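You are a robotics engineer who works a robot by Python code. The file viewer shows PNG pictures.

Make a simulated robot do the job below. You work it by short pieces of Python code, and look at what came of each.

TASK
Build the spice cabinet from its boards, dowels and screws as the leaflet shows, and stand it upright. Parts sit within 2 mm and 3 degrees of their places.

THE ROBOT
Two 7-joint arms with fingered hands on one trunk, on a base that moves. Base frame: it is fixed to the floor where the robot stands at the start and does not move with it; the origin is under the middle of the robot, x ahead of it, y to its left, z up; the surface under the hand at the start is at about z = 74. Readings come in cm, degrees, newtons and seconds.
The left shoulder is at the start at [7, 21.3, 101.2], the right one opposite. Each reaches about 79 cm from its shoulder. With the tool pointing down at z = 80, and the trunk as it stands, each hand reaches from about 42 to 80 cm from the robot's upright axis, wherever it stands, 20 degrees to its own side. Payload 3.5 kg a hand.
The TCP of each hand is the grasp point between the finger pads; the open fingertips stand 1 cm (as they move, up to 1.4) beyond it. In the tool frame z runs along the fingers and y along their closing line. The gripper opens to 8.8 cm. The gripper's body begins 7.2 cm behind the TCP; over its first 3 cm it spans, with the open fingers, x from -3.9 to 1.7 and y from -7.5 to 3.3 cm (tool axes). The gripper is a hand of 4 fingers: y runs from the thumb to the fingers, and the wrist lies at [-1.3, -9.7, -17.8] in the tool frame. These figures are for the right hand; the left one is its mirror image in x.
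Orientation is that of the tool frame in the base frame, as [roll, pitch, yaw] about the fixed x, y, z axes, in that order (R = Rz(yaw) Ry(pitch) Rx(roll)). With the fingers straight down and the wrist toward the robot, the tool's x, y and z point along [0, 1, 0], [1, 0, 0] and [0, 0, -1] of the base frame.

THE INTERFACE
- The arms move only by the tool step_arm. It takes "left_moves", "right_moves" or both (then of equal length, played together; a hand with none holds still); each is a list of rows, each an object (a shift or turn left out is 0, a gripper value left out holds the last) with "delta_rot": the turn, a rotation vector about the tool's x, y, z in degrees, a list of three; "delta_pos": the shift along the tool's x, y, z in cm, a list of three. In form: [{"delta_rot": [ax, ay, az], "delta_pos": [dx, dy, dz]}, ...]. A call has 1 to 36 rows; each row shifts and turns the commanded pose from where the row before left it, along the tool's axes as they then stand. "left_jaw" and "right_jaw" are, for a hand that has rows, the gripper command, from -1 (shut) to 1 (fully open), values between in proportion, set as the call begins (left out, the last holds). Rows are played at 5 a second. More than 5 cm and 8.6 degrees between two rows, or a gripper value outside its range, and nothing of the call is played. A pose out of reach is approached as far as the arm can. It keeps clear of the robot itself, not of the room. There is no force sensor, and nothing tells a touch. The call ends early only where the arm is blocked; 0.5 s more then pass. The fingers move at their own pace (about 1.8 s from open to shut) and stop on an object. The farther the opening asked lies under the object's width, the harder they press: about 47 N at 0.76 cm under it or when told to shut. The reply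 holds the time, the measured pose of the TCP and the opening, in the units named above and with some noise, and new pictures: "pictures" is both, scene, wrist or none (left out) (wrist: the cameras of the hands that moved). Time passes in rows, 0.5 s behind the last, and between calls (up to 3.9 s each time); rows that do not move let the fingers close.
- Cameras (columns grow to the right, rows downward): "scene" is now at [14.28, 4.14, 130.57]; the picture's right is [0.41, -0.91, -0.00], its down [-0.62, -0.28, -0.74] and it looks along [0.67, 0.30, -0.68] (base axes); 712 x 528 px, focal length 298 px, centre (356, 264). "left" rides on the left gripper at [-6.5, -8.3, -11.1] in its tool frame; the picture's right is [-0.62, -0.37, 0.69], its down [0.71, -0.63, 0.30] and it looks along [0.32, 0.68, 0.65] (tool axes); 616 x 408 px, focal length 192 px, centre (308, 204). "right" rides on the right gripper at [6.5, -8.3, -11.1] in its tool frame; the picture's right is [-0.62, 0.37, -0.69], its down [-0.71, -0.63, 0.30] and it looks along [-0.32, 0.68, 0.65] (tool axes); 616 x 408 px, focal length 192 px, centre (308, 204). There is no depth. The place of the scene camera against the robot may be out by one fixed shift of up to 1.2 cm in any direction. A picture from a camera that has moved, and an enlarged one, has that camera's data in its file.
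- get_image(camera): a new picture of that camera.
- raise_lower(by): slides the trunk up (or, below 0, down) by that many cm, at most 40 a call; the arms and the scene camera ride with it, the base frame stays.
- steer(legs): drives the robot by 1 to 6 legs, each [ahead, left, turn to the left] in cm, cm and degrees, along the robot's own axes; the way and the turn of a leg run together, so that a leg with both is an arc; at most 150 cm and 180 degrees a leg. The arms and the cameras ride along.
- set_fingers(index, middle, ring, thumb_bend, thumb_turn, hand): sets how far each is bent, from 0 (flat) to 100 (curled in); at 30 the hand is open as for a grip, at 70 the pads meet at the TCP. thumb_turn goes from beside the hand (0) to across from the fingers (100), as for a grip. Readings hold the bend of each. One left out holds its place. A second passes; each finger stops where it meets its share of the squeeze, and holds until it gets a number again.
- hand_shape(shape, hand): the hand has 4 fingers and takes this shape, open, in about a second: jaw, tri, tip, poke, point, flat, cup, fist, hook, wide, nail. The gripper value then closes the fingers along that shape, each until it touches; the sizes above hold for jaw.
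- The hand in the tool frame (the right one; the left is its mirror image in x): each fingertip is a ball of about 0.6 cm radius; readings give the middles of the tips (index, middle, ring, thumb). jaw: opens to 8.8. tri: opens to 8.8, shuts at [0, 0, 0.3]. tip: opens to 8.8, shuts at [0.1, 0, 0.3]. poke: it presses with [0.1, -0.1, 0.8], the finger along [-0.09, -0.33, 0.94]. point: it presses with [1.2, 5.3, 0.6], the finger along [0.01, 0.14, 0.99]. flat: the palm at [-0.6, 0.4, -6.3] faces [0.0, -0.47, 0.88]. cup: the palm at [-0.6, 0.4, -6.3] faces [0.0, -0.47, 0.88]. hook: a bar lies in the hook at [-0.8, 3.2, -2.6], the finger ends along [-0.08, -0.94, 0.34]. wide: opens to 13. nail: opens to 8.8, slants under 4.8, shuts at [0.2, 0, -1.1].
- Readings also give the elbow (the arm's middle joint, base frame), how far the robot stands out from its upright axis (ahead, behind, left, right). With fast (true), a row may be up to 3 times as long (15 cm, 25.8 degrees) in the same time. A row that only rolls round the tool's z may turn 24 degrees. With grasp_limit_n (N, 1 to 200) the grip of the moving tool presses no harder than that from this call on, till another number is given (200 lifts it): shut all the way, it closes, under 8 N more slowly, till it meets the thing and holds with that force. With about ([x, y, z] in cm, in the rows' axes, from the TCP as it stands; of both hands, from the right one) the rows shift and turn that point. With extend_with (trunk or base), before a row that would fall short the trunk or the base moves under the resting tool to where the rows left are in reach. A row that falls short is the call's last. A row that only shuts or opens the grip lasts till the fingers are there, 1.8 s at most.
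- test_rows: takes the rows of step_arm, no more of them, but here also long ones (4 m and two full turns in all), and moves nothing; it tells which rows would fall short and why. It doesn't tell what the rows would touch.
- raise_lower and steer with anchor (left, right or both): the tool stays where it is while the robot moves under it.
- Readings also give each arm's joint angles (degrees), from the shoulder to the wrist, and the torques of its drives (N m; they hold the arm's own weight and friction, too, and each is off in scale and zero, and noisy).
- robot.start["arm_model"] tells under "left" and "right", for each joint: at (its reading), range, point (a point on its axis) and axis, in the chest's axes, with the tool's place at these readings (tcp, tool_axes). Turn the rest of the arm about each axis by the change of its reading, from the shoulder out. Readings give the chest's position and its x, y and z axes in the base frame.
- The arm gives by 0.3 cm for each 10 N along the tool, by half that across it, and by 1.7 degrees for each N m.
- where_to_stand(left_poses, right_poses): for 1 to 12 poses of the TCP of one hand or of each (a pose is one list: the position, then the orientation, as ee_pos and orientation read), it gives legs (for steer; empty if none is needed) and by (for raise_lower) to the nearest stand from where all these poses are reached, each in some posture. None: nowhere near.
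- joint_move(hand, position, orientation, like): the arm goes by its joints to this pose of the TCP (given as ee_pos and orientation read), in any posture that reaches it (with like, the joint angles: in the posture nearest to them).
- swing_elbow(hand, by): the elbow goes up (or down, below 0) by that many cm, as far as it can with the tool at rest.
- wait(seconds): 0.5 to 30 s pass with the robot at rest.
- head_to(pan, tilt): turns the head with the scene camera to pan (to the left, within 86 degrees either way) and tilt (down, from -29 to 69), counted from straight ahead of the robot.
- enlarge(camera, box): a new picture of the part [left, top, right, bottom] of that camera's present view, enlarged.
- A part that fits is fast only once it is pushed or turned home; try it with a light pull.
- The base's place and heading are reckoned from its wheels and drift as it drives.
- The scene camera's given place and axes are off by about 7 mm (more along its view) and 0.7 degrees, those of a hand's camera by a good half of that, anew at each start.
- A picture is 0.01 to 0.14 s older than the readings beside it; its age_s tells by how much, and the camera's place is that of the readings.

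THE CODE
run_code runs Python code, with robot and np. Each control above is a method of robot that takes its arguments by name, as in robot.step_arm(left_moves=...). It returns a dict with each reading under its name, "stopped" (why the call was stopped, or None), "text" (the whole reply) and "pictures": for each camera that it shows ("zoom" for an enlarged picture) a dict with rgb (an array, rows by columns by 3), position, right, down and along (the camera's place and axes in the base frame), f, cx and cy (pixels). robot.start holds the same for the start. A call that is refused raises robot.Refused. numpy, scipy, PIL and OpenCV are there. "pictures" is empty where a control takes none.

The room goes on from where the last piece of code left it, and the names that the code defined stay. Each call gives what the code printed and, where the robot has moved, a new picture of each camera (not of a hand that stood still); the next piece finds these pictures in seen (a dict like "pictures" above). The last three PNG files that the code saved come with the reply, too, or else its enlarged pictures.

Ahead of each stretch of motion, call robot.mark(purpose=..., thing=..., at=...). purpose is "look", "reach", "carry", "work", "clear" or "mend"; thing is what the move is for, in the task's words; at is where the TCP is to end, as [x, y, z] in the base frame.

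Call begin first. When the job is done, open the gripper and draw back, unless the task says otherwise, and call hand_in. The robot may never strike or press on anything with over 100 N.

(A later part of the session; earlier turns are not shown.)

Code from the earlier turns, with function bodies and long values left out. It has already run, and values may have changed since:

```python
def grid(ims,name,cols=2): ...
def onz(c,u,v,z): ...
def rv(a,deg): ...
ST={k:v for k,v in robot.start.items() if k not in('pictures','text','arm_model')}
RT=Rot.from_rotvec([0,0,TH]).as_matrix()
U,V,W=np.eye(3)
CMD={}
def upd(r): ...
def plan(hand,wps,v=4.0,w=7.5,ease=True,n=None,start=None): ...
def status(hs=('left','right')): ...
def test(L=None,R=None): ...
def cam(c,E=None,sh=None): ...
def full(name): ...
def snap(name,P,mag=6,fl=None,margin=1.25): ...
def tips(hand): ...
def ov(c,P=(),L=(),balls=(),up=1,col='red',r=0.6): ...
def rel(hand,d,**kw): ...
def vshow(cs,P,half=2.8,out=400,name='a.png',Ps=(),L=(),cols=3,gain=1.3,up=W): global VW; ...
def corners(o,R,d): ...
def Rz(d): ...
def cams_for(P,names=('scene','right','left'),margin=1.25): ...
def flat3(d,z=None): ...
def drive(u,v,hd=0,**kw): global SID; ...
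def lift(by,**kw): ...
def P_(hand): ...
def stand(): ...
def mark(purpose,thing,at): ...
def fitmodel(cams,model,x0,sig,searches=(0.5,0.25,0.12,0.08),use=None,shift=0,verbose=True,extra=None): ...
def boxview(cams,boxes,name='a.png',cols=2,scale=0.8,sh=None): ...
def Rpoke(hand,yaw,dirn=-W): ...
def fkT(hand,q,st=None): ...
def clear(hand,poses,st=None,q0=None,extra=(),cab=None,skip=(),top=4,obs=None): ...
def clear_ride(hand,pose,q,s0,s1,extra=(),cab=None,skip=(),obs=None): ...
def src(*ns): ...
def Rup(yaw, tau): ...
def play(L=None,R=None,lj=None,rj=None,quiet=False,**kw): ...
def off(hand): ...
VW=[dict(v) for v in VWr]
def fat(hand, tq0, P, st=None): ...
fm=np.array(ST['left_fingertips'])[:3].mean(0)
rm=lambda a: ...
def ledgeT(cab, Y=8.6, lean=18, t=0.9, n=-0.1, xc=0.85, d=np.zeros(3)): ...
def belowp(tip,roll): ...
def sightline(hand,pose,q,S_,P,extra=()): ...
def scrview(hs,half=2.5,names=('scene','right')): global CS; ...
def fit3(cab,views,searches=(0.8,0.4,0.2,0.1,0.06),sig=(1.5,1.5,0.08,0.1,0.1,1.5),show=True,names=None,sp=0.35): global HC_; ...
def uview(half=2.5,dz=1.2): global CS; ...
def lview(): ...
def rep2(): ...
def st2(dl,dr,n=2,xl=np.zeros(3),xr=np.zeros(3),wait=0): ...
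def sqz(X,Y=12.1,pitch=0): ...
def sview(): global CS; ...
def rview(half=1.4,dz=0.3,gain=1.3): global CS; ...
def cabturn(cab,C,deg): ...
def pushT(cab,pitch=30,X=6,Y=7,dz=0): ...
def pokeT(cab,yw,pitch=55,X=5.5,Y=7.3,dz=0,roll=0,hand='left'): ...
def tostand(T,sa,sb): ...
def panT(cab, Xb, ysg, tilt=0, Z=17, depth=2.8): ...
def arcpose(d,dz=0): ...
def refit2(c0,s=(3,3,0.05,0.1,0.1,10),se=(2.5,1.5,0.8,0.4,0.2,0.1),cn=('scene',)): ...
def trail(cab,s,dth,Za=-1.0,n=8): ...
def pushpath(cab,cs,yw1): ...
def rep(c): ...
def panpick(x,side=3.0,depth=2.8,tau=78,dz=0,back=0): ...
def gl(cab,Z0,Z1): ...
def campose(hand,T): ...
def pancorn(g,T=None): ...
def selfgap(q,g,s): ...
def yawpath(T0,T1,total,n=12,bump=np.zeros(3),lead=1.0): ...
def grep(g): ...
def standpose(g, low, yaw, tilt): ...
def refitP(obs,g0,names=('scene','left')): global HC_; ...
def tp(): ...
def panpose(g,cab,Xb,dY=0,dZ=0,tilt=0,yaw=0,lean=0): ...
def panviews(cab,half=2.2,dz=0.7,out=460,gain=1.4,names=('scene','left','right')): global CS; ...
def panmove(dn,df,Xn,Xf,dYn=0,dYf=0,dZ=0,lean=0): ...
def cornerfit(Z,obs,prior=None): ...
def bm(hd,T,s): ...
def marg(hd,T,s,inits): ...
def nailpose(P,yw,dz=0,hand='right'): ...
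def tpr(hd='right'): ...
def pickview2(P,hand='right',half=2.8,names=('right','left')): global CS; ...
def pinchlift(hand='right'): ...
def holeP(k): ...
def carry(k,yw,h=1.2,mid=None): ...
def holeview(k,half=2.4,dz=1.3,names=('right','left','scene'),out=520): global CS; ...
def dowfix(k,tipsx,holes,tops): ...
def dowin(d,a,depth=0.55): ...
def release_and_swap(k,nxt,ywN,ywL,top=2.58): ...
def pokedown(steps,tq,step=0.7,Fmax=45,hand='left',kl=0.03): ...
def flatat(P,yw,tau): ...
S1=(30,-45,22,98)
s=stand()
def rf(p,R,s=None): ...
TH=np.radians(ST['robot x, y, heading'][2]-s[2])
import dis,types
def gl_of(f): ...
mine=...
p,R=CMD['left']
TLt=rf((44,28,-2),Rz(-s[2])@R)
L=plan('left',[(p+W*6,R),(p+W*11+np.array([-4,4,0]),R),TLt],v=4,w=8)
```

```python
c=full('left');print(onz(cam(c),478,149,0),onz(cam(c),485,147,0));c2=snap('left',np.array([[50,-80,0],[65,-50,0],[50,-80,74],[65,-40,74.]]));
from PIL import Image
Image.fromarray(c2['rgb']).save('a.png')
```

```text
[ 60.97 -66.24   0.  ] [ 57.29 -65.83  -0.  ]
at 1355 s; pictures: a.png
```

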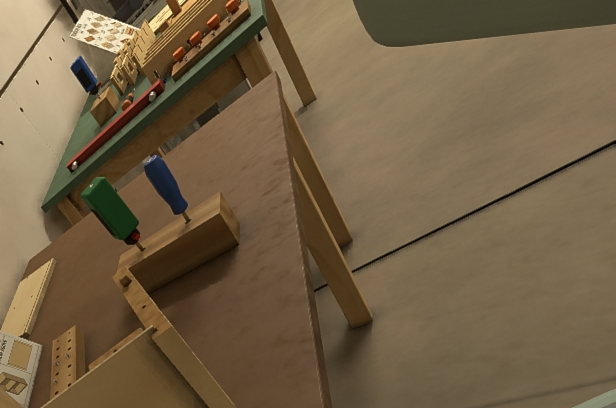

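```python
S1=(29,-43,23,98)
mark('reach','right side',[108,-40,79])
drive(*S1[:3]);lift(S1[3]-stand()[3]);status()
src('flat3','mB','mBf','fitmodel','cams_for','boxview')
c=full('scene');Image.fromarray(c['rgb']).save('a.png')
```

```text
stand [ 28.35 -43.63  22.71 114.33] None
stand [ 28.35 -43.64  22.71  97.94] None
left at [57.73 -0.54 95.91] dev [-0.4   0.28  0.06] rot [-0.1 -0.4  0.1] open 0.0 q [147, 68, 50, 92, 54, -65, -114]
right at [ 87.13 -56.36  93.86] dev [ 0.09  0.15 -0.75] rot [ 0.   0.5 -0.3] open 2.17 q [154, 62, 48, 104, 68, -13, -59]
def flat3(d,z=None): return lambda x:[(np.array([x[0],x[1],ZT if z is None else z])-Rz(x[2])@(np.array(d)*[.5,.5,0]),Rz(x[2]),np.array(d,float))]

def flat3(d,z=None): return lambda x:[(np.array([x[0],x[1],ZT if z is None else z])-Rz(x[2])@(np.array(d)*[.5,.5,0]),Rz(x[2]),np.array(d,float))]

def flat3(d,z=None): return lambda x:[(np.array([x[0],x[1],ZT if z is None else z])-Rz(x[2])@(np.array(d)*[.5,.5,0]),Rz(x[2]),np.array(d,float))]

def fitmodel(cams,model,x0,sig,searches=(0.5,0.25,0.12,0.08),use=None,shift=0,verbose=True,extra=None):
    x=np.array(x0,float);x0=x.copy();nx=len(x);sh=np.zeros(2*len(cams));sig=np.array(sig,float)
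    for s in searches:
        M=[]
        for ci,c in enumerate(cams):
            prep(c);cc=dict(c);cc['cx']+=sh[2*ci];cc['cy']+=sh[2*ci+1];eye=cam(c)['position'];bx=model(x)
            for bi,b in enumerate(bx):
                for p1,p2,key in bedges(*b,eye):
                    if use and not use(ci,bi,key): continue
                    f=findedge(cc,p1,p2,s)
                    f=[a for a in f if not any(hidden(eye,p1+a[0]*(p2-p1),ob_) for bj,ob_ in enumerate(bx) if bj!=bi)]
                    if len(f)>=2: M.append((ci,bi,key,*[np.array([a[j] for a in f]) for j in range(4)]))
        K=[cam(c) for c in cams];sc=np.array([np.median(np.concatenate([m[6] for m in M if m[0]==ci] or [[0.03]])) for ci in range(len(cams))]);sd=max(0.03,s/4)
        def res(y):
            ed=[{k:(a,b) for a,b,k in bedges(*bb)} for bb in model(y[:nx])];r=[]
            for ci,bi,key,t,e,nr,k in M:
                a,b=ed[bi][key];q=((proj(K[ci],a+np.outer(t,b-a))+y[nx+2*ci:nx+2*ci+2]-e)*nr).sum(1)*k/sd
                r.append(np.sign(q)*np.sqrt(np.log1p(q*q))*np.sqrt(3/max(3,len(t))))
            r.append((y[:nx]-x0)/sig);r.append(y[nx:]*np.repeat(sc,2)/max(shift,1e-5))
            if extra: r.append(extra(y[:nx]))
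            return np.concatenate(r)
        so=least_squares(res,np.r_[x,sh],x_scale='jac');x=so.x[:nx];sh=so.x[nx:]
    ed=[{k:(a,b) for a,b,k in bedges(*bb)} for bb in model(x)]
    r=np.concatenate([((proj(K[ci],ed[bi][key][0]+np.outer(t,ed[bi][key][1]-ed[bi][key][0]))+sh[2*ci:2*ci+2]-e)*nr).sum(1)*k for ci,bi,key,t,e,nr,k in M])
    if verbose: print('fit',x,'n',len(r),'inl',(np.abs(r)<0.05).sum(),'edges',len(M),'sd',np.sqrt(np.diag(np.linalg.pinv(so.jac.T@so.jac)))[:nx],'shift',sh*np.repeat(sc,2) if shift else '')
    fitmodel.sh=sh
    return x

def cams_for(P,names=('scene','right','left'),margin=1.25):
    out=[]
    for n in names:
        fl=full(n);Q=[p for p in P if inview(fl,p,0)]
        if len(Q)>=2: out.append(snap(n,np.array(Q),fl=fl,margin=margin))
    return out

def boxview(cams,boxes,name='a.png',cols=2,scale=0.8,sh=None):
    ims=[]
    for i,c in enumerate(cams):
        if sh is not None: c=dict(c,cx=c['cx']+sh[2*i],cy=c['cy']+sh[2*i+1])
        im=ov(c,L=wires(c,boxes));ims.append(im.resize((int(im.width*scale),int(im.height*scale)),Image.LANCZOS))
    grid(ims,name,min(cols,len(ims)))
at 1361 s; pictures: scene, right, left, a.png
```

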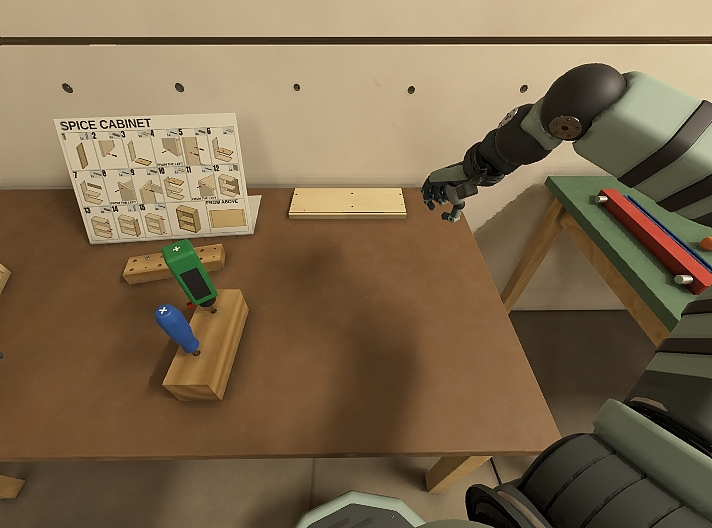

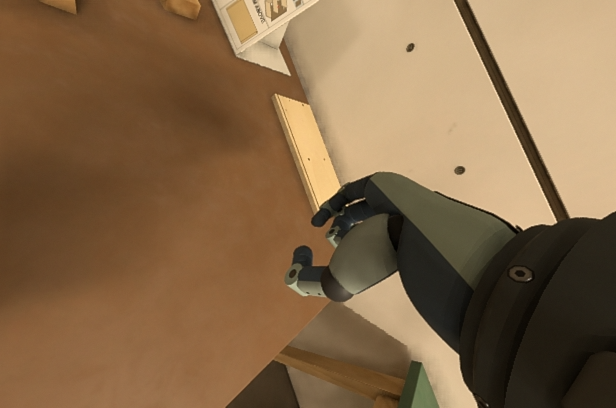

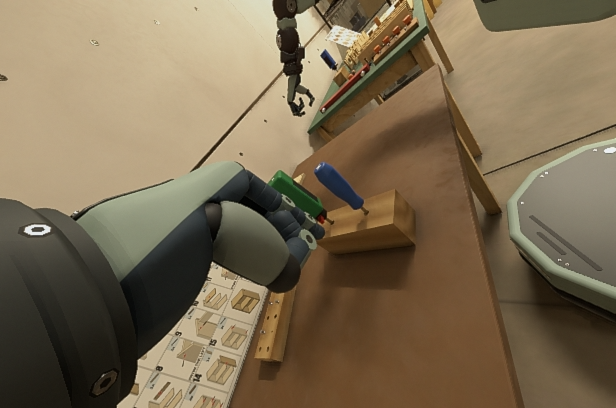

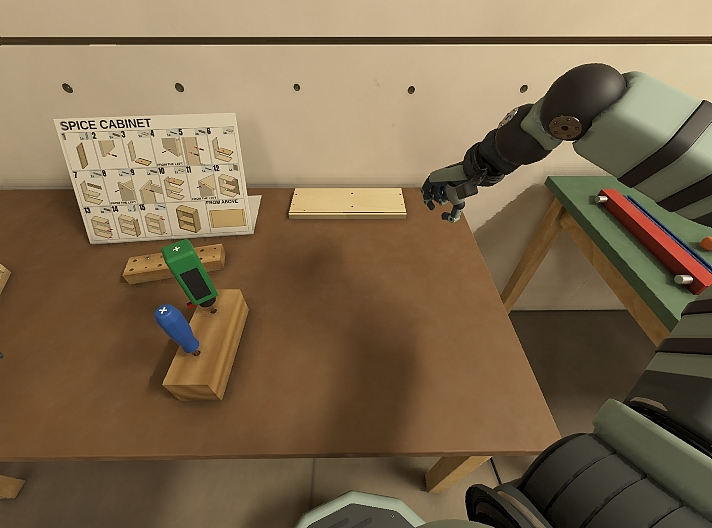

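```python
mB=flat3((14,34,1.5));x0=[119.2,-39.1,0]
cs=cams_for(corners(*mB(x0)[0]),('scene','right'))
xB=fitmodel(cs,mB,x0,(2,2,4),(1.5,0.7,0.3,0.12),shift=0.3)
boxview(cs,mB(xB),sh=fitmodel.sh,scale=1)
c=cam(full('scene'));print([onz(c,*p,74.08).round(1) for p in ((100,456),(400,454),(545,452),(562,438),(500,285),(464,192))])
print([onz(c,*p,74.08).round(1) for p in ((222,400),(248,310))])
```

```text
fit [118.94 -38.42   0.85] n 447 inl 437 edges 12 sd [0.04 0.16 0.07] shift [ 0.21 -0.19 -0.13 -0.22]
[array([52.1, -2.6, 74.1]), array([ 53. , -48.8,  74.1]), array([ 53.5, -71.3,  74.1]), array([ 55.5, -74.9,  74.1]), array([ 87.3, -75.2,  74.1]), array([126.8, -76.2,  74.1])]
[array([ 60.7, -18.7,  74.1]), array([ 79.6, -18.2,  74.1])]
at 1361 s; pictures: a.png
```

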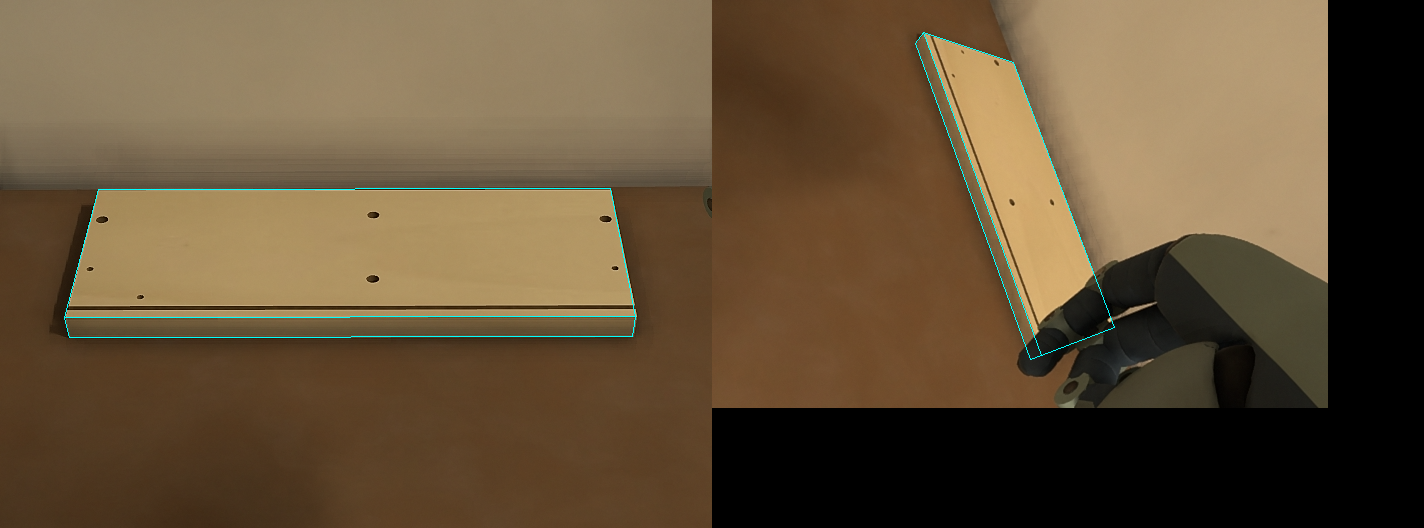

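```python
upd(robot.hand_shape(shape='flat',hand='right'));tpr('right')
t=np.array(ST['right_fingertips']);FL=t[:3].mean(0)
for ta in (0,8,15):
    R=Rup(10,ta);print(ta,((t-FL)@R.T).round(2).tolist(),(R@(np.array([6.5,-8.3,-11.1])-FL)).round(1))
```

```text
1362.1 8.04 [[0.93, 7.9, -1.9], [-0.92, 8.63, -1.34], [-2.74, 7.48, -1.34], [4.03, 4.38, -3.91]] [2.0, 3.0, 8.0, 34.0, 19.0]
0 [[-0.42, 1.79, 0.37], [0.62, 0.1, -0.19], [-0.2, -1.89, -0.19], [-4.43, 4.24, 2.38]] [-17.3   4.5   9.6]
8 [[-0.47, 1.79, 0.36], [0.64, 0.1, -0.1], [-0.17, -1.89, -0.26], [-4.72, 4.18, 1.86]] [-18.5   4.3   7.2]
15 [[-0.51, 1.78, 0.33], [0.65, 0.1, -0.02], [-0.13, -1.88, -0.32], [-4.91, 4.15, 1.36]] [-19.2   4.1   5. ]
at 1362 s; pictures: scene, right
```

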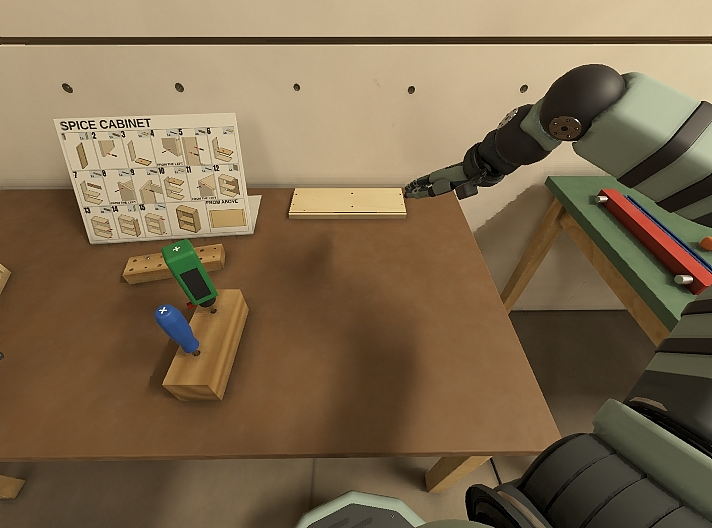

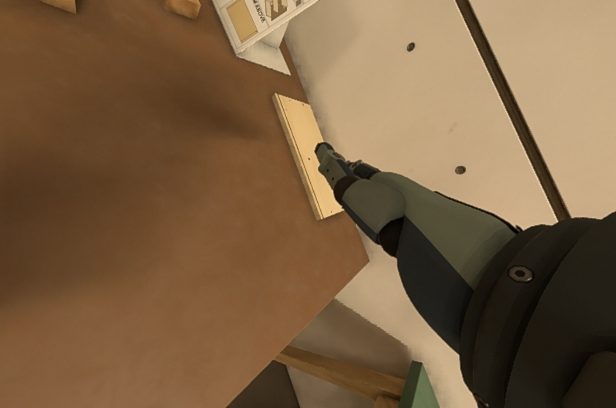

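```python
def flatat(P,yw,tau,roll=-9):
    R=rv(Rz(yw)@U,roll)@Rup(yw,tau);return (np.array(P,float)-R@FL,R)
T0=flatat((118.2,-38.3,76.2+1.6),15,4);o=off('right');print(o,((t-FL)@T0[1].T).round(2))
Rr=plan('right',[(T0[0]-o+np.array([-5,-2,4.5]),T0[1]),(T0[0]-o,T0[1])],v=4,w=7);print(len(Rr));clear('right',Rr,skip=('B',))
mark('reach','right side',T0[0])
if test(R=Rr):
    play(R=Rr,grasp_limit_n=200);print(tips('right'))
    P=np.array([118.2,-38.3,76.5]);CS=[snap(n,np.array([P+a*8 for a in (U,-U,V,-V)]+[P+W*4]),margin=1.1) for n in ('right','scene','left')];vshow(CS,P,half=8,out=520)
```

```text
[ 0.18 -0.05 -0.78] [[-0.61  1.78  0.07]
 [ 0.62  0.13 -0.14]
 [-0.01 -1.91  0.07]
 [-5.    4.06  1.33]]
11
right ikerr 0.5 [(1.3, 'table', 'tcp', 10), (17.1, 'leaf', 'cam', 10), (22.9, 'block', 'cam', 7), (23.0, 'rack', 'cam', 10)] q [89, 3, -13, 7, 0, -42, 7]
test: right hand would fall short: row 11 (row 11: the arm is stretched; short by 0.7 cm and 0.0 degrees; no clear posture reaches the last pose from here; it does with the base 10.0 cm ahead and 0.0 to the left; it does with the tool turned by [17.0, -24.0, 5.0] degrees about the base axes; with extend_with the robot looks for a place from which the rows are in reach)
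at 1362 s; pictures: scene
```

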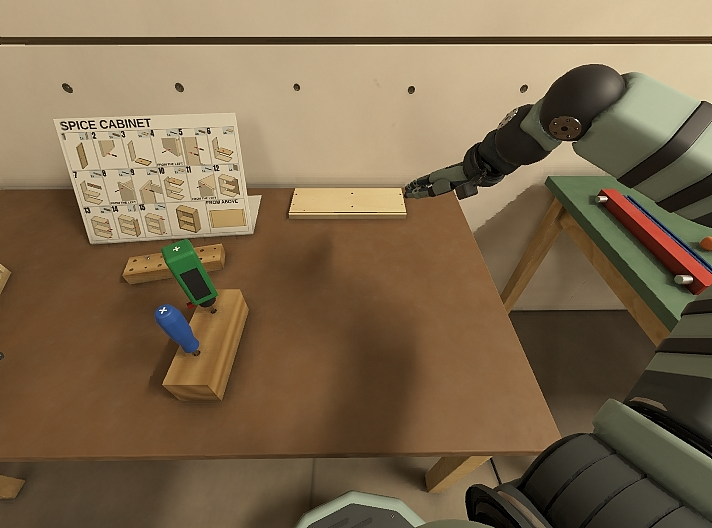

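```python
sh=fkT('right',np.array(ST['right_joint angles']))[2][1];print(sh)
for yw in (15,22,30):
  for ta in (4,10,14):
    T=flatat((117.4,-38.0,75.6),yw,ta);w=T[0]+T[1]@[-1.3,-9.7,-17.8];print(yw,ta,round(np.linalg.norm(w-sh),1),'thumb %.1f cam %.1f'%((T[1]@(t[3]-FL))[2],(T[1]@(np.array([6.5,-8.3,-11.1])-FL))[2]),end=' | ')
  print()
T=flatat((118.2,-38.3,77.8),15,4);print(np.linalg.norm(T[0]-o+T[1]@[-1.3,-9.7,-17.8]-sh))
```

```text
[ 43.09 -60.63  97.96]
15 4 59.5 thumb 1.3 cam 7.1 | 15 10 58.3 thumb 0.9 cam 5.4 | 15 14 57.7 thumb 0.6 cam 4.1 | 
22 4 59.3 thumb 1.3 cam 7.1 | 22 10 58.1 thumb 0.9 cam 5.4 | 22 14 57.6 thumb 0.6 cam 4.1 | 
30 4 59.4 thumb 1.3 cam 7.1 | 30 10 58.4 thumb 0.9 cam 5.4 | 30 14 57.9 thumb 0.6 cam 4.1 | 
59.69245422511993
at 1362 s; pictures: none, as the robot has not moved
```

```python
T0=flatat((117.2,-37.8,76.2+1.5),21,9);o=off('right')
Rr=plan('right',[(T0[0]-o+np.array([-6,-2.5,4.5]),T0[1]),(T0[0]-o,T0[1])],v=4,w=7);print(len(Rr))
mark('reach','right side',T0[0])
if test(R=Rr+[(T0[0]-o-W*3,T0[1])]):
    play(R=Rr,grasp_limit_n=200);print(tips('right'))
    P=np.array([117.2,-38.3,76.5]);CS=[snap(n,np.array([P+a*8 for a in (U,-U,V,-V)]+[P+W*4]),margin=1.1) for n in ('right','scene')];vshow(CS,P,half=8,out=600)
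```

```text
11
test: every row is in reach
right at [109.88 -40.27  74.72] dev [ 0.18 -0.21 -0.89] rot [ 0.   0.4 -0.3] open 8.04 q [96, 12, 42, 30, 31, -10, -50]
[[116.54 -36.2   77.83]
 [118.04 -37.68  77.78]
 [117.98 -39.57  78.45]
 [112.24 -34.98  78.66]]
at 1366 s; pictures: scene, right, a.png
```

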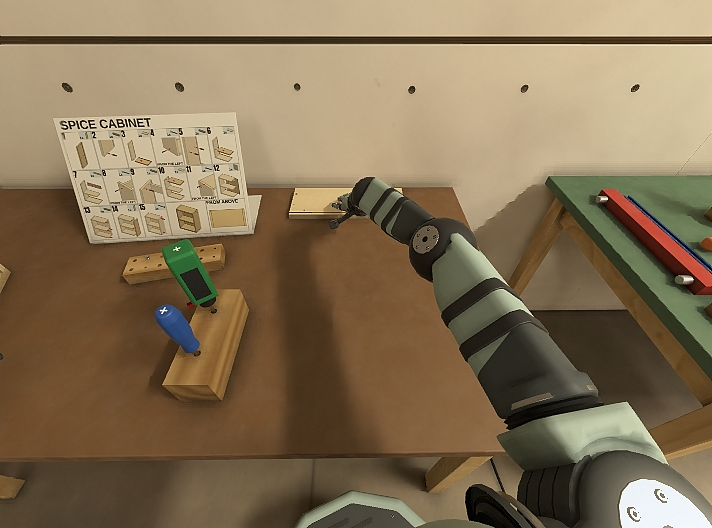

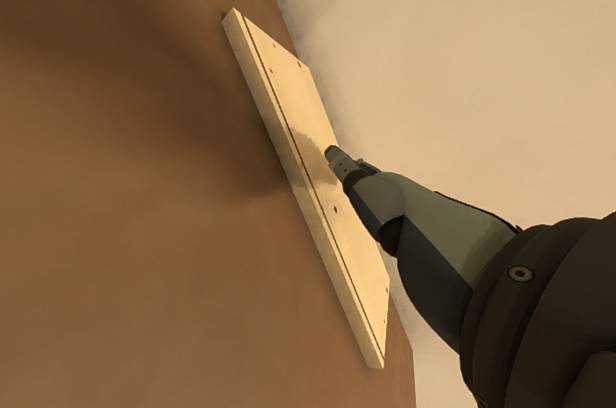

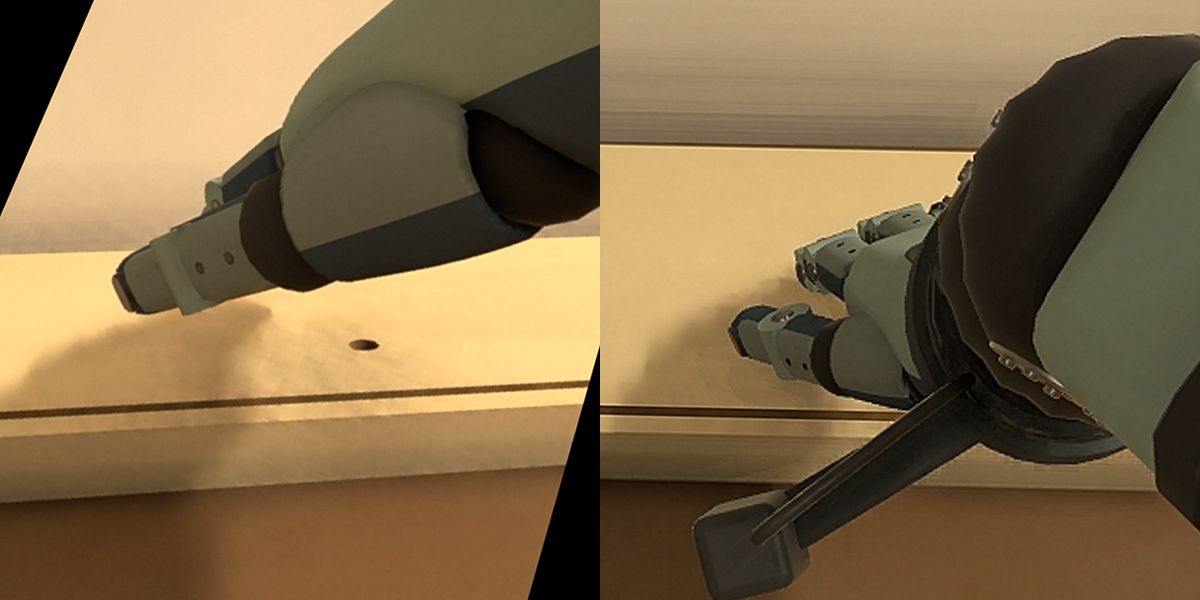

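```python
mark('work','right side',P_('right')[0]-W*1.7)
rel('right',-W*1.3,n=1,quiet=True);tq=np.array(ST['right_joint torques'])
for i in range(5):
    rel('right',-W*0.55,n=1,quiet=True);F=fat('right',tq,tips('right')[:3].mean(0))[0];print(F.round(1),tips('right')[:,2].round(2),ST['right_bend'])
    if F[2]>8: break
```

```text
[ 1.4 -0.4  0.9] [76.05 76.12 76.66 76.83] [1.0, 0.0, 0.0, 70.0, 0.0]
[-0.2 -0.7  4.4] [75.78 75.88 76.28 76.44] [0.0, 0.0, 0.0, 70.0, 0.0]
[-0.5 -0.7  7.6] [75.77 75.83 76.21 76.31] [0.0, 0.0, 0.0, 70.0, 0.0]
[-3.2 -1.9 12.5] [75.91 75.86 76.21 76.26] [0.0, 0.0, 0.0, 70.0, 0.0]
at 1369 s; pictures: scene, right
```

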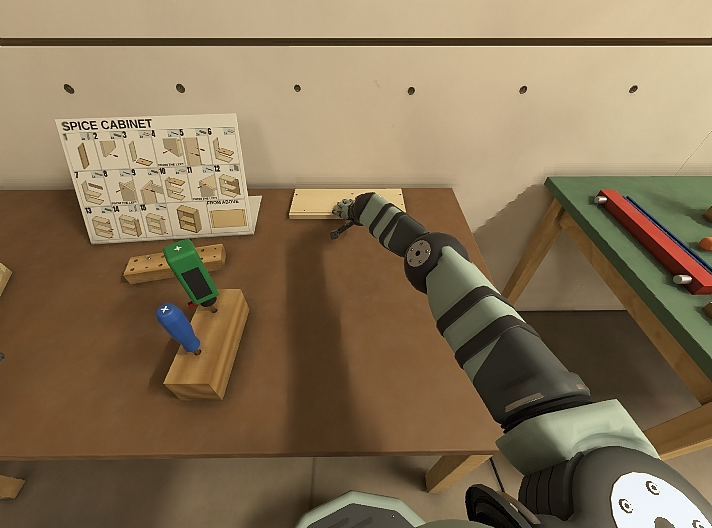

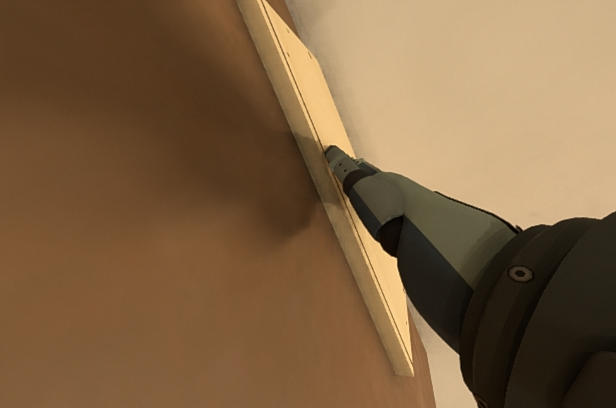

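```python
p,R=CMD['right'];t0=tips('right')[:3].mean(0)
mark('carry','right side',[45,-47,73])
play(R=plan('right',[(p+np.array([-10,-1,0.25]),R)],v=2.5));t1=tips('right')[:3].mean(0);print(t1-t0,tips('right')[:,2])
x0=xB+np.r_[(t1-t0)[:2],0];cs=cams_for(corners(*mB(x0)[0]),('scene','right'))
x1=fitmodel(cs,mB,x0,(2,2,4),(1.5,0.7,0.3,0.12),shift=0.3);boxview(cs,mB(x1),sh=fitmodel.sh,scale=0.8)
```

```text
right at [ 99.79 -41.27  71.54] dev [ 0.09 -0.21 -0.82] rot [ 0.2 -0.  -0.5] open 8.07 q [105, 31, 51, 79, 37, 22, -45]
[-10.48  -1.47  -1.16] [74.79 74.37 75.34 75.51]
fit [108.02 -39.21   5.53] n 49 inl 20 edges 8 sd [0.11 0.21 0.16] shift [-0.06  0.3   0.02  0.06]
at 1371 s; pictures: scene, right, a.png
```

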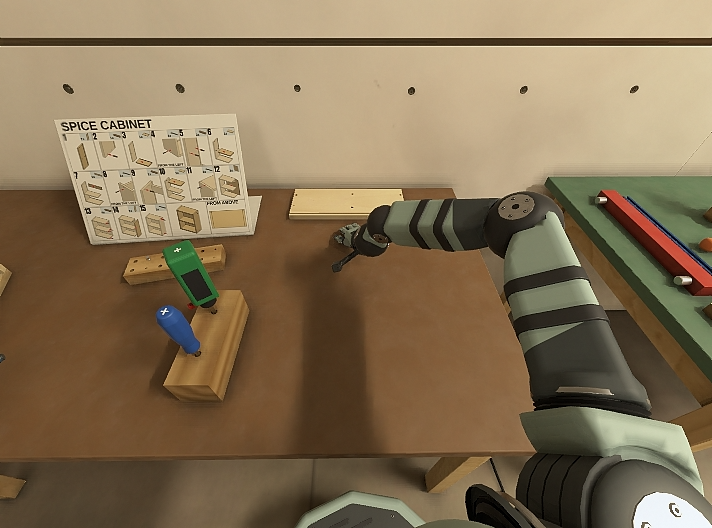

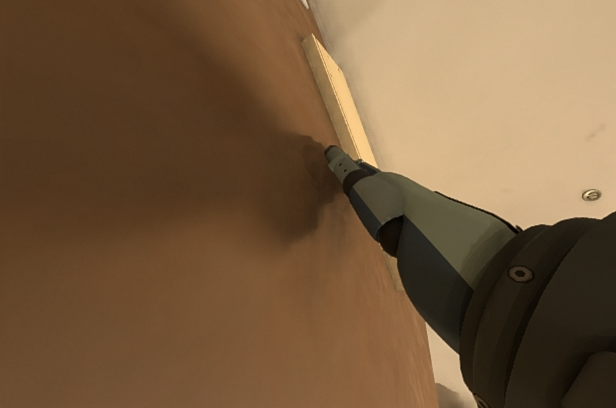

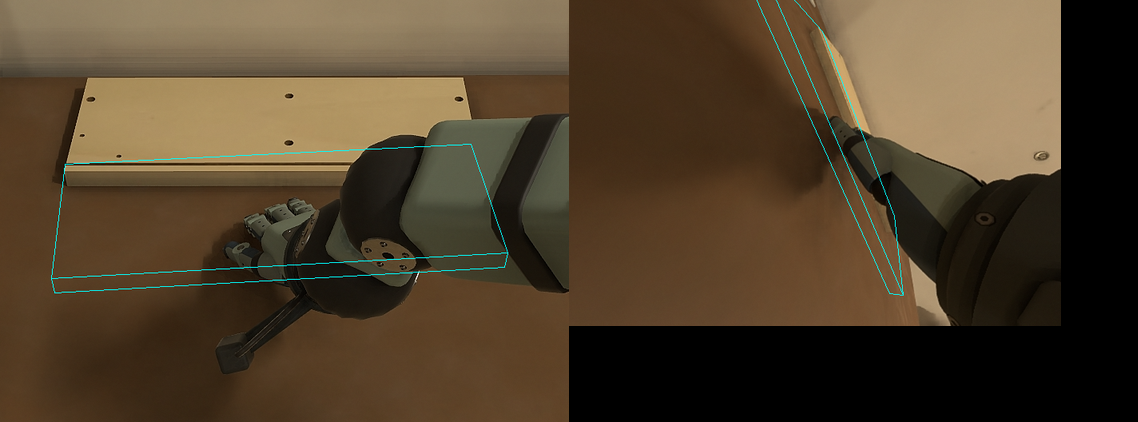

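```python
mark('mend','right side',P_('right')[0]+W*5)
rel('right',W*5,v=3)
c=cam(full('scene'));print('floor-wall',[onz(c,*p,0).round(1) for p in ((515,310),(560,310),(600,310))])
cs=[snap('scene',np.array([[122,-58,74],[132,-80,74],[122,-80,70],[132,-58,80.]])),snap('scene',np.array([[120,-95,0],[140,-120,0],[120,-120,10],[140,-95,10.]])),snap('right',np.array([[120,-25,74],[130,-10,74],[120,-10,80],[130,-25,80.]]))]
Ls=[np.array([[u_,-130,0],[u_,-80,0]]) for u_ in (125,130,135)]+[np.array([[u_,-80,74.08],[u_,-5,74.08]]) for u_ in (126,128,130)]
grid([ov(x,L=Ls) for x in cs],'a.png',2);print(fm)
```

```text
right at [ 99.84 -41.17  76.55] dev [ 0.14 -0.11 -0.81] rot [ 0.   0.4 -0.2] open 8.07 q [111, 31, 52, 80, 42, 18, -44]
floor-wall [array([ 133.5, -123.3,    0. ]), array([ 133.8, -146.6,   -0. ]), array([ 134.1, -167.3,    0. ])]
[ 0.86  2.88 -1.15]
at 1372 s; pictures: scene, right, a.png
```

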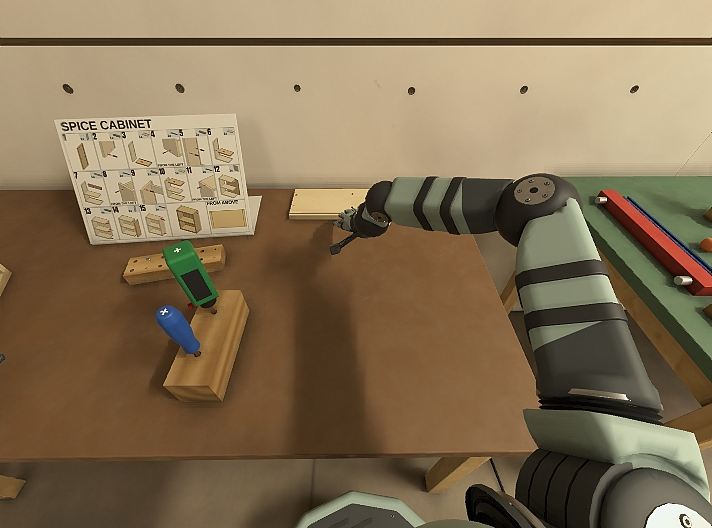

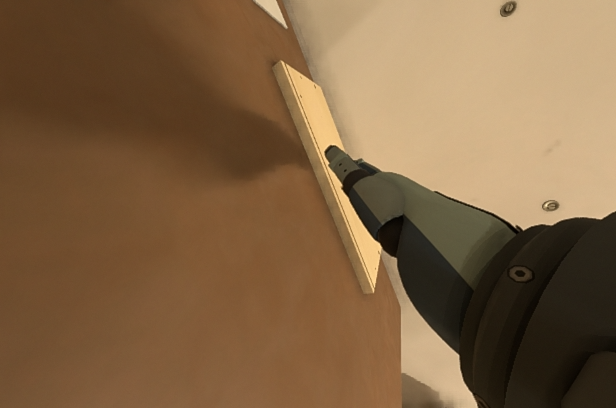

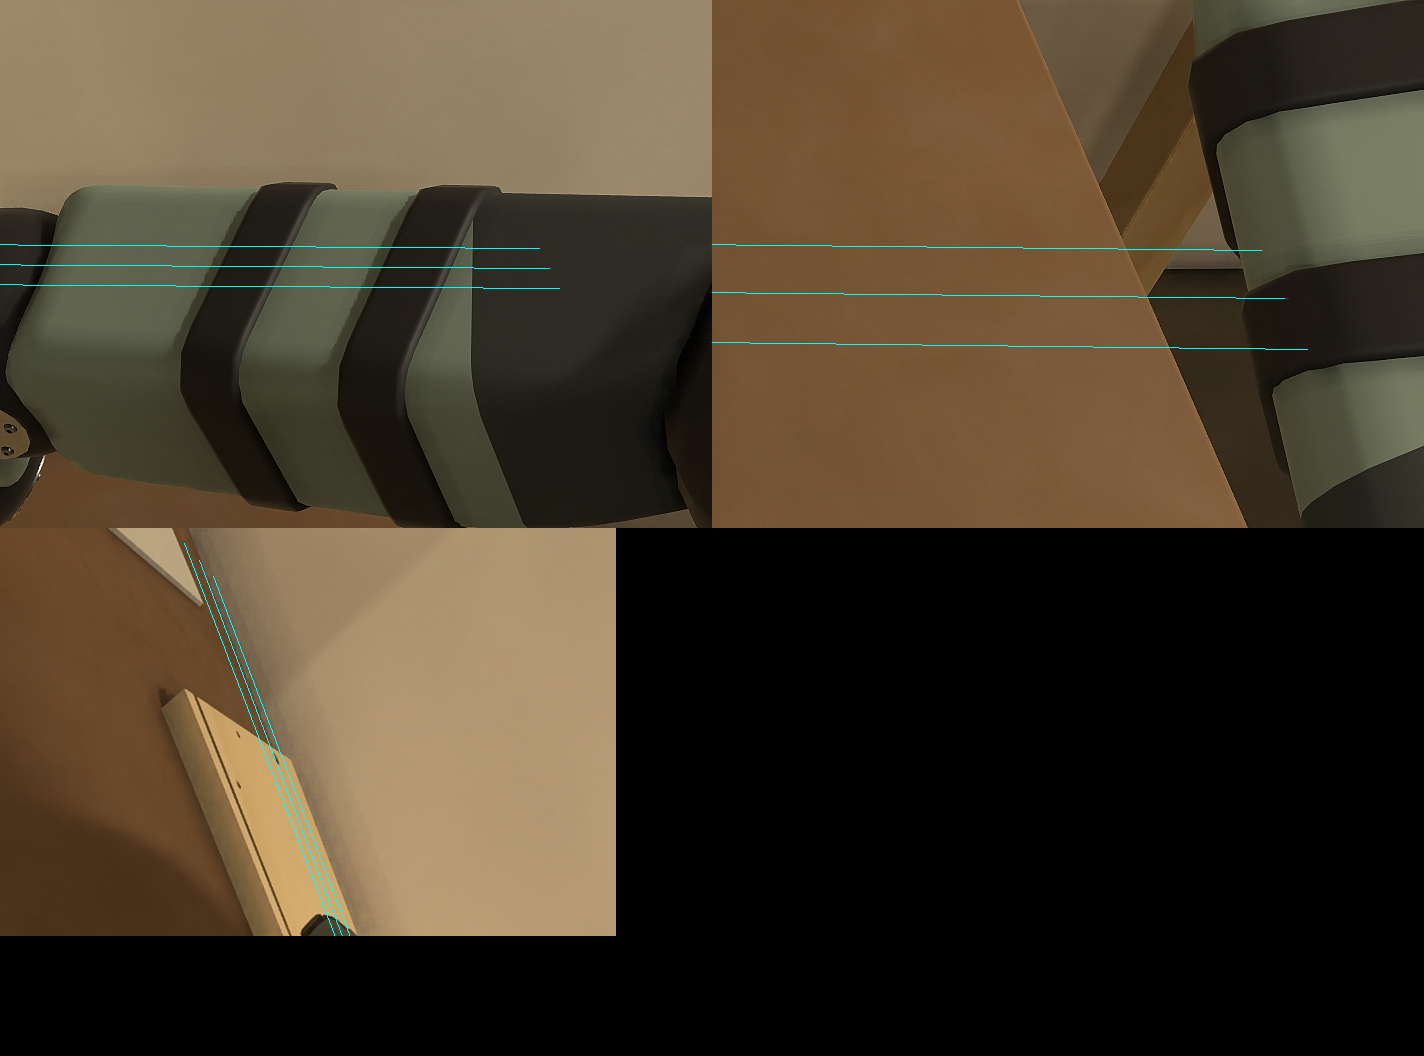

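```python
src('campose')
def rayL(p,R,px,s):
    c=np.array([-6.5,-8.3,-11.1]);r=np.array([-0.62,-0.37,0.69]);dn=np.array([0.71,-0.63,0.30]);al=np.array([0.32,0.68,0.65])
    d=R@(al+r*(px[0]-308)/192+dn*(px[1]-204)/192);Q=Rz(s[2]);return Q.T@(p+R@c-np.array([s[0],s[1],s[3]])),Q.T@d/np.linalg.norm(d)
so=(24.78,20.2,25.31,114.24)
rays=[rayL(np.array([60.77,49.96,109.42]),Rpoke('left',-72),(457,52),so),rayL(np.array([59.01,32.31,104.88]),Rpoke('left',-78),(470,60),so),rayL(*P_('left'),(482,29),stand())]
A=sum(np.eye(3)-np.outer(d,d) for o_,d in rays);b=sum((np.eye(3)-np.outer(d,d))@o_ for o_,d in rays);X=np.linalg.solve(A,b);print(X,[np.linalg.norm(np.cross(X-o_,d)).round(1) for o_,d in rays],[r[0].round() for r in rays])
Image.fromarray(full('left')['rgb']).save('a.png')
```

```text
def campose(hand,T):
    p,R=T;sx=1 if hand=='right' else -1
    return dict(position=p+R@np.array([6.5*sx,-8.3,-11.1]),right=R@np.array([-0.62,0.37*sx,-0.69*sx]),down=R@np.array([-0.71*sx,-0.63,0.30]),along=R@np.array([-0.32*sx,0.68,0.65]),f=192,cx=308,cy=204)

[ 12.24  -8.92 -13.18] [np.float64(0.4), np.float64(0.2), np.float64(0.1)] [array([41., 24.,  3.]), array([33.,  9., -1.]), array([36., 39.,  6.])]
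at 1372 s; pictures: a.png
```

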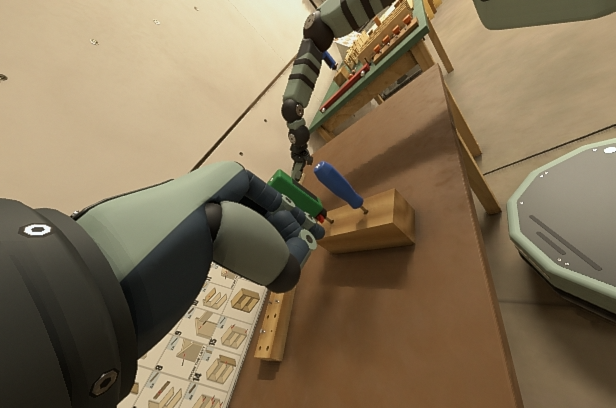

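```python
Sh=(39,-37.5,28,stand()[3])
for hd in ('left','right'):
    clear_ride(hd,CMD[hd],np.array(ST[hd+'_joint angles']),stand(),Sh,skip=('table','B'));print(tostand(P_(hd),stand(),Sh)[0])
fmR=np.array([-0.86,2.88,-1.15])
def hookR(P,yw=-3.5,tau=22): R=Rup(yw,tau);return (np.array(P,float)-R@fmR,R)
T=hookR((127.4,-38.4,75.1));print(T[0],bm('right',T,Sh),np.linalg.norm(T[0]+T[1]@[-1.3,-9.7,-17.8]-fkT('right',np.array(ST['right_joint angles']),Sh)[2][1]))
for u_ in (105,100,96): print(u_,bm('right',hookR((u_,-39.5,75.1)),Sh))
print(tips('right'))
```

```text
left ride [(6.5, 'top', 'wrist', 13), (12.0, 'blue', 'hand', 0), (14.9, 'drv', 'hand', 0), (15.0, 'rail', 'wrist', 13)]
[64.23  8.23 95.92]
right ride [(8.9, 'leaf', 'cam', 13), (14.9, 'rack', 'cam', 13), (16.9, 'block', 'cam', 8), (18.4, 'drv', 'cam', 7)]
[109.96 -28.46  76.55]
[125.22 -37.4   72.95] 27 57.70386831117872
105 31
100 23
96 15
[[106.52 -37.07  79.73]
 [107.93 -38.51  79.7 ]
 [107.94 -40.46  80.28]
 [102.19 -35.88  80.49]]
at 1372 s; pictures: none, as the robot has not moved
```

```python
mark('reach','right side',T[0])
upd(robot.hand_shape(shape='hook',hand='right'));tpr('right')
drive(*Sh[:3]);status();tpr('right')
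cs=cams_for(corners(*mB(xB)[0]),('scene','right'))
xB=fitmodel(cs,mB,xB,(2,2,4),(1.5,0.7,0.3,0.12),shift=0.3);boxview(cs,mB(xB),sh=fitmodel.sh,scale=0.8);print(tips('right'))
```

```text
1372.9 4.03 [[0.68, 2.92, -1.28], [-0.87, 3.44, -0.75], [-2.38, 2.76, -1.24], [3.82, 4.37, -3.62]] [57.0, 49.0, 55.0, 77.0, 15.0]
stand [ 39.27 -37.43  27.31  98.18] None
left at [64.44  8.12 95.83] dev [-1.08  0.48 -0.02] rot [-0.2 -0.4  0.7] open 0.0 q [147, 69, 50, 92, 54, -65, -114]
right at [110.06 -28.34  76.28] dev [-0.13  0.8  -1.08] rot [-0.1  0.6  0.2] open 4.03 q [111, 31, 52, 80, 42, 18, -44]
1374.7 4.03 [[0.73, 2.79, -1.37], [-0.92, 3.09, -0.88], [-2.41, 2.63, -1.31], [4.13, 4.11, -3.47]] [59.0, 53.0, 58.0, 78.0, 14.0]
fit [118.86 -38.76   0.84] n 318 inl 309 edges 13 sd [0.03 0.09 0.08] shift [ 0.09 -0.22  0.03 -0.18]
[[111.93 -26.33  77.91]
 [113.   -27.69  77.73]
 [113.15 -29.19  78.31]
 [111.2  -22.55  79.63]]
at 1375 s; pictures: scene, right, left, a.png
```

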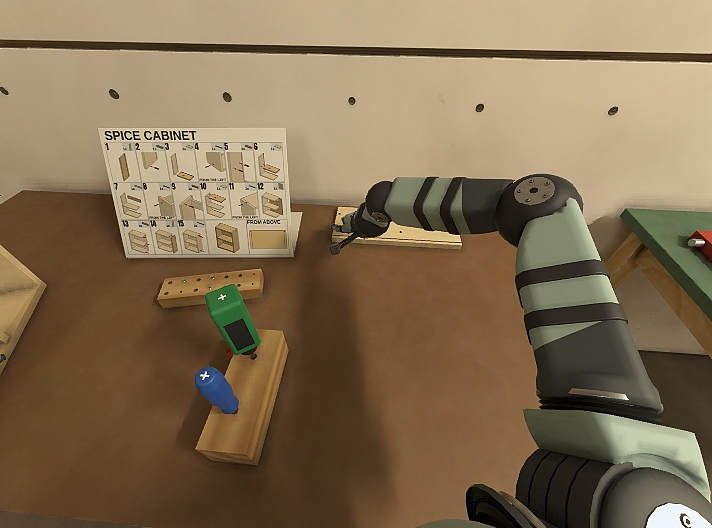

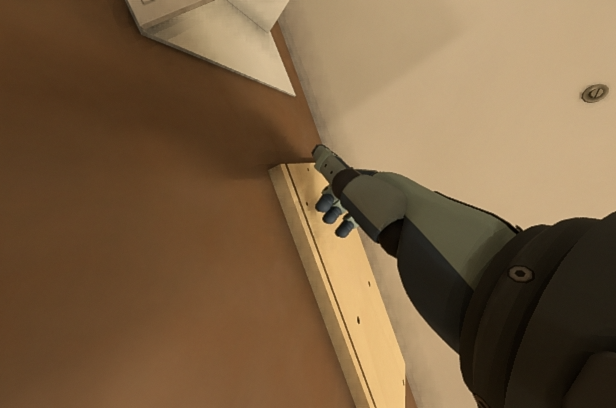

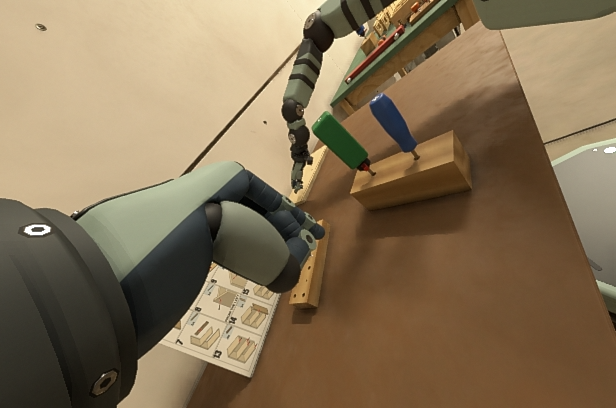

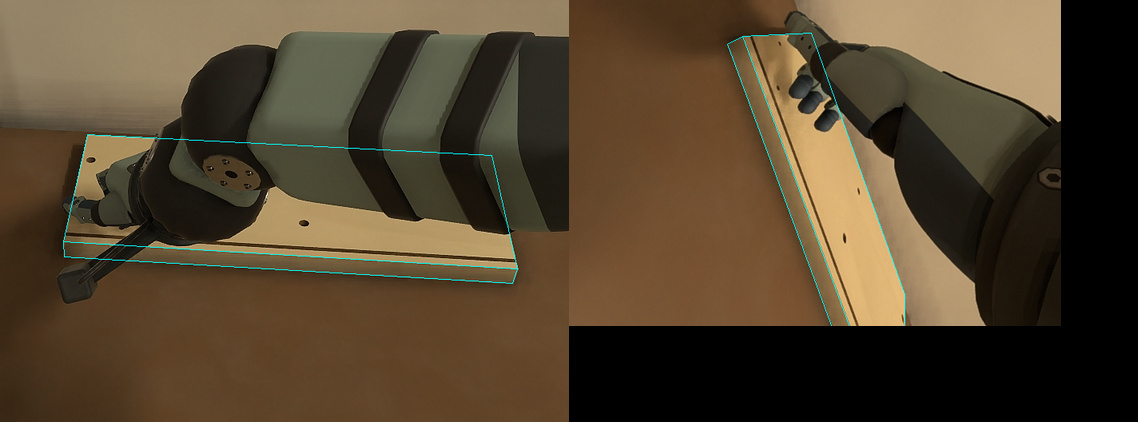

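```python
t=np.array(ST['right_fingertips']);fmR=t[:3].mean(0);o=np.array([0.1,0.3,-0.9])
T=hookR((127.1,-38.9,75.15),yw=-1.5,tau=22);print(((t-fmR)@T[1].T).round(2))
Rr=plan('right',[(T[0]-o+np.array([-4,2,3.6]),T[1]),(T[0]-o+np.array([0,0,2.2]),T[1])],v=3.5,w=7)
if test(R=Rr+[(T[0]-o,T[1])]):
    play(R=Rr);tp=tips('right');print(tp)
    P=np.array([126,-38.8,76]);CS=[snap(n,np.array([P+a*5 for a in (U,-U,V,-V,W)]),margin=1.1) for n in ('right','left')];vshow(CS,P,half=5,out=600)
```

```text
[[-0.07  1.6   0.15]
 [ 0.35 -0.06 -0.19]
 [-0.28 -1.54  0.04]
 [ 0.46  4.99  2.59]]
test: every row is in reach
right at [124.85 -37.62  75.02] dev [ 0.01  0.65 -1.07] rot [-0.1  0.3  0.4] open 4.03 q [96, 26, 49, 42, 31, 16, -36]
[[126.95 -36.93  77.32]
 [127.38 -38.59  76.98]
 [126.76 -40.07  77.21]
 [127.46 -33.53  79.76]]
at 1377 s; pictures: scene, right, a.png
```

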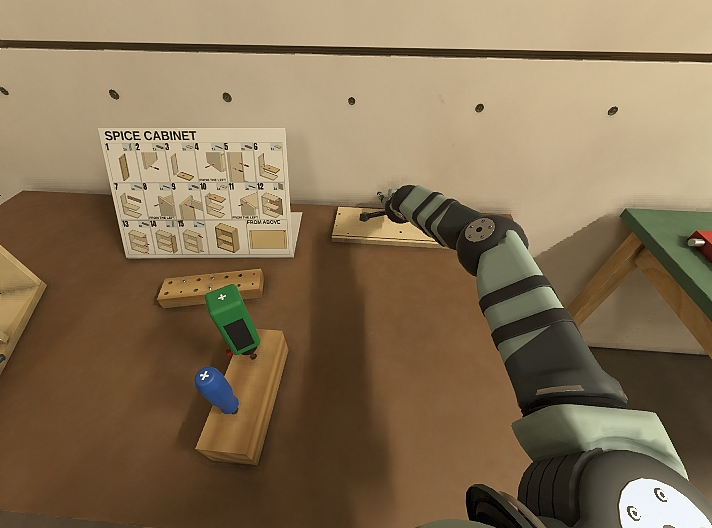

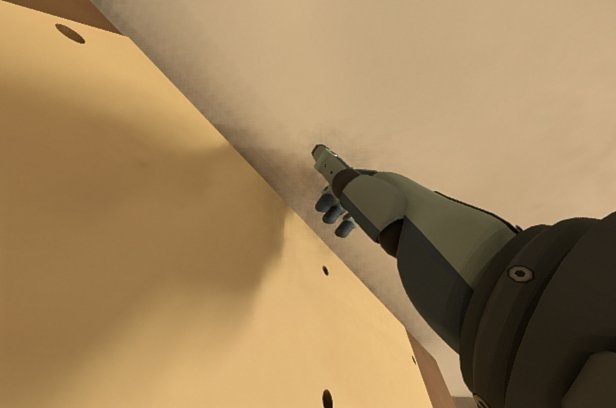

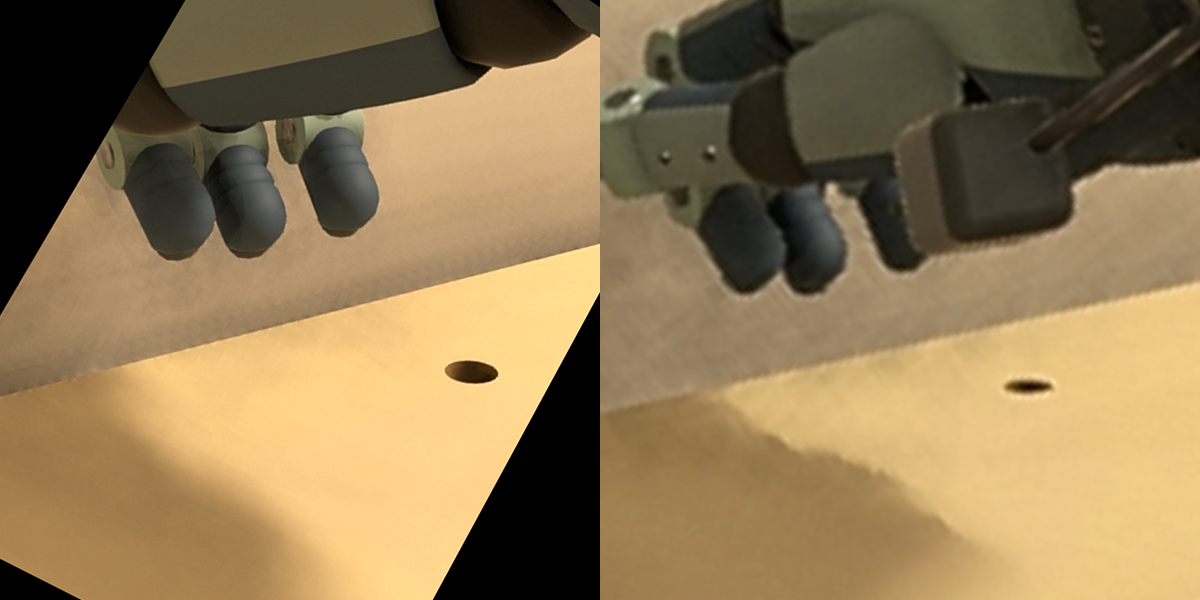

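```python
p,R=CMD['right'];mark('carry','right side',[60,-45,73])
play(R=plan('right',[(p+np.array([0.15,-0.3,-2.15]),R)],v=1.5),quiet=True);print(tips('right')[:3].round(2))
p,R=CMD['right'];t0=tips('right')[:3].mean(0)
play(R=plan('right',[(p+np.array([-1.2,0,0]),R),(p+np.array([-13,-0.6,0]),R)],v=2.5));t1=tips('right')[:3].mean(0);print(t1,tips('right')[:,2])
x0=np.r_[t1[0]-7.6,xB[1]-0.6,xB[2]];cs=cams_for(corners(*mB(x0)[0]),('scene','right'))
x1=fitmodel(cs,mB,x0,(2,2,4),(1.5,0.7,0.3,0.12),shift=0.3);boxview(cs,mB(x1),sh=fitmodel.sh,scale=0.8)
```

```text
[[126.98 -37.33  75.08]
 [127.41 -38.99  74.74]
 [126.8  -40.47  74.97]]
right at [111.95 -38.56  72.84] dev [-0.04  0.61 -1.1 ] rot [0.  0.5 0.3] open 3.98 q [106, 43, 51, 90, 43, 45, -21]
[114.09 -39.5   74.98] [75.13 74.79 75.02 77.57]
fit [106.68 -38.61  -3.93] n 141 inl 56 edges 8 sd [0.1  0.25 0.13] shift [-0.03 -0.27  0.09  0.08]
at 1381 s; pictures: scene, right, a.png
```

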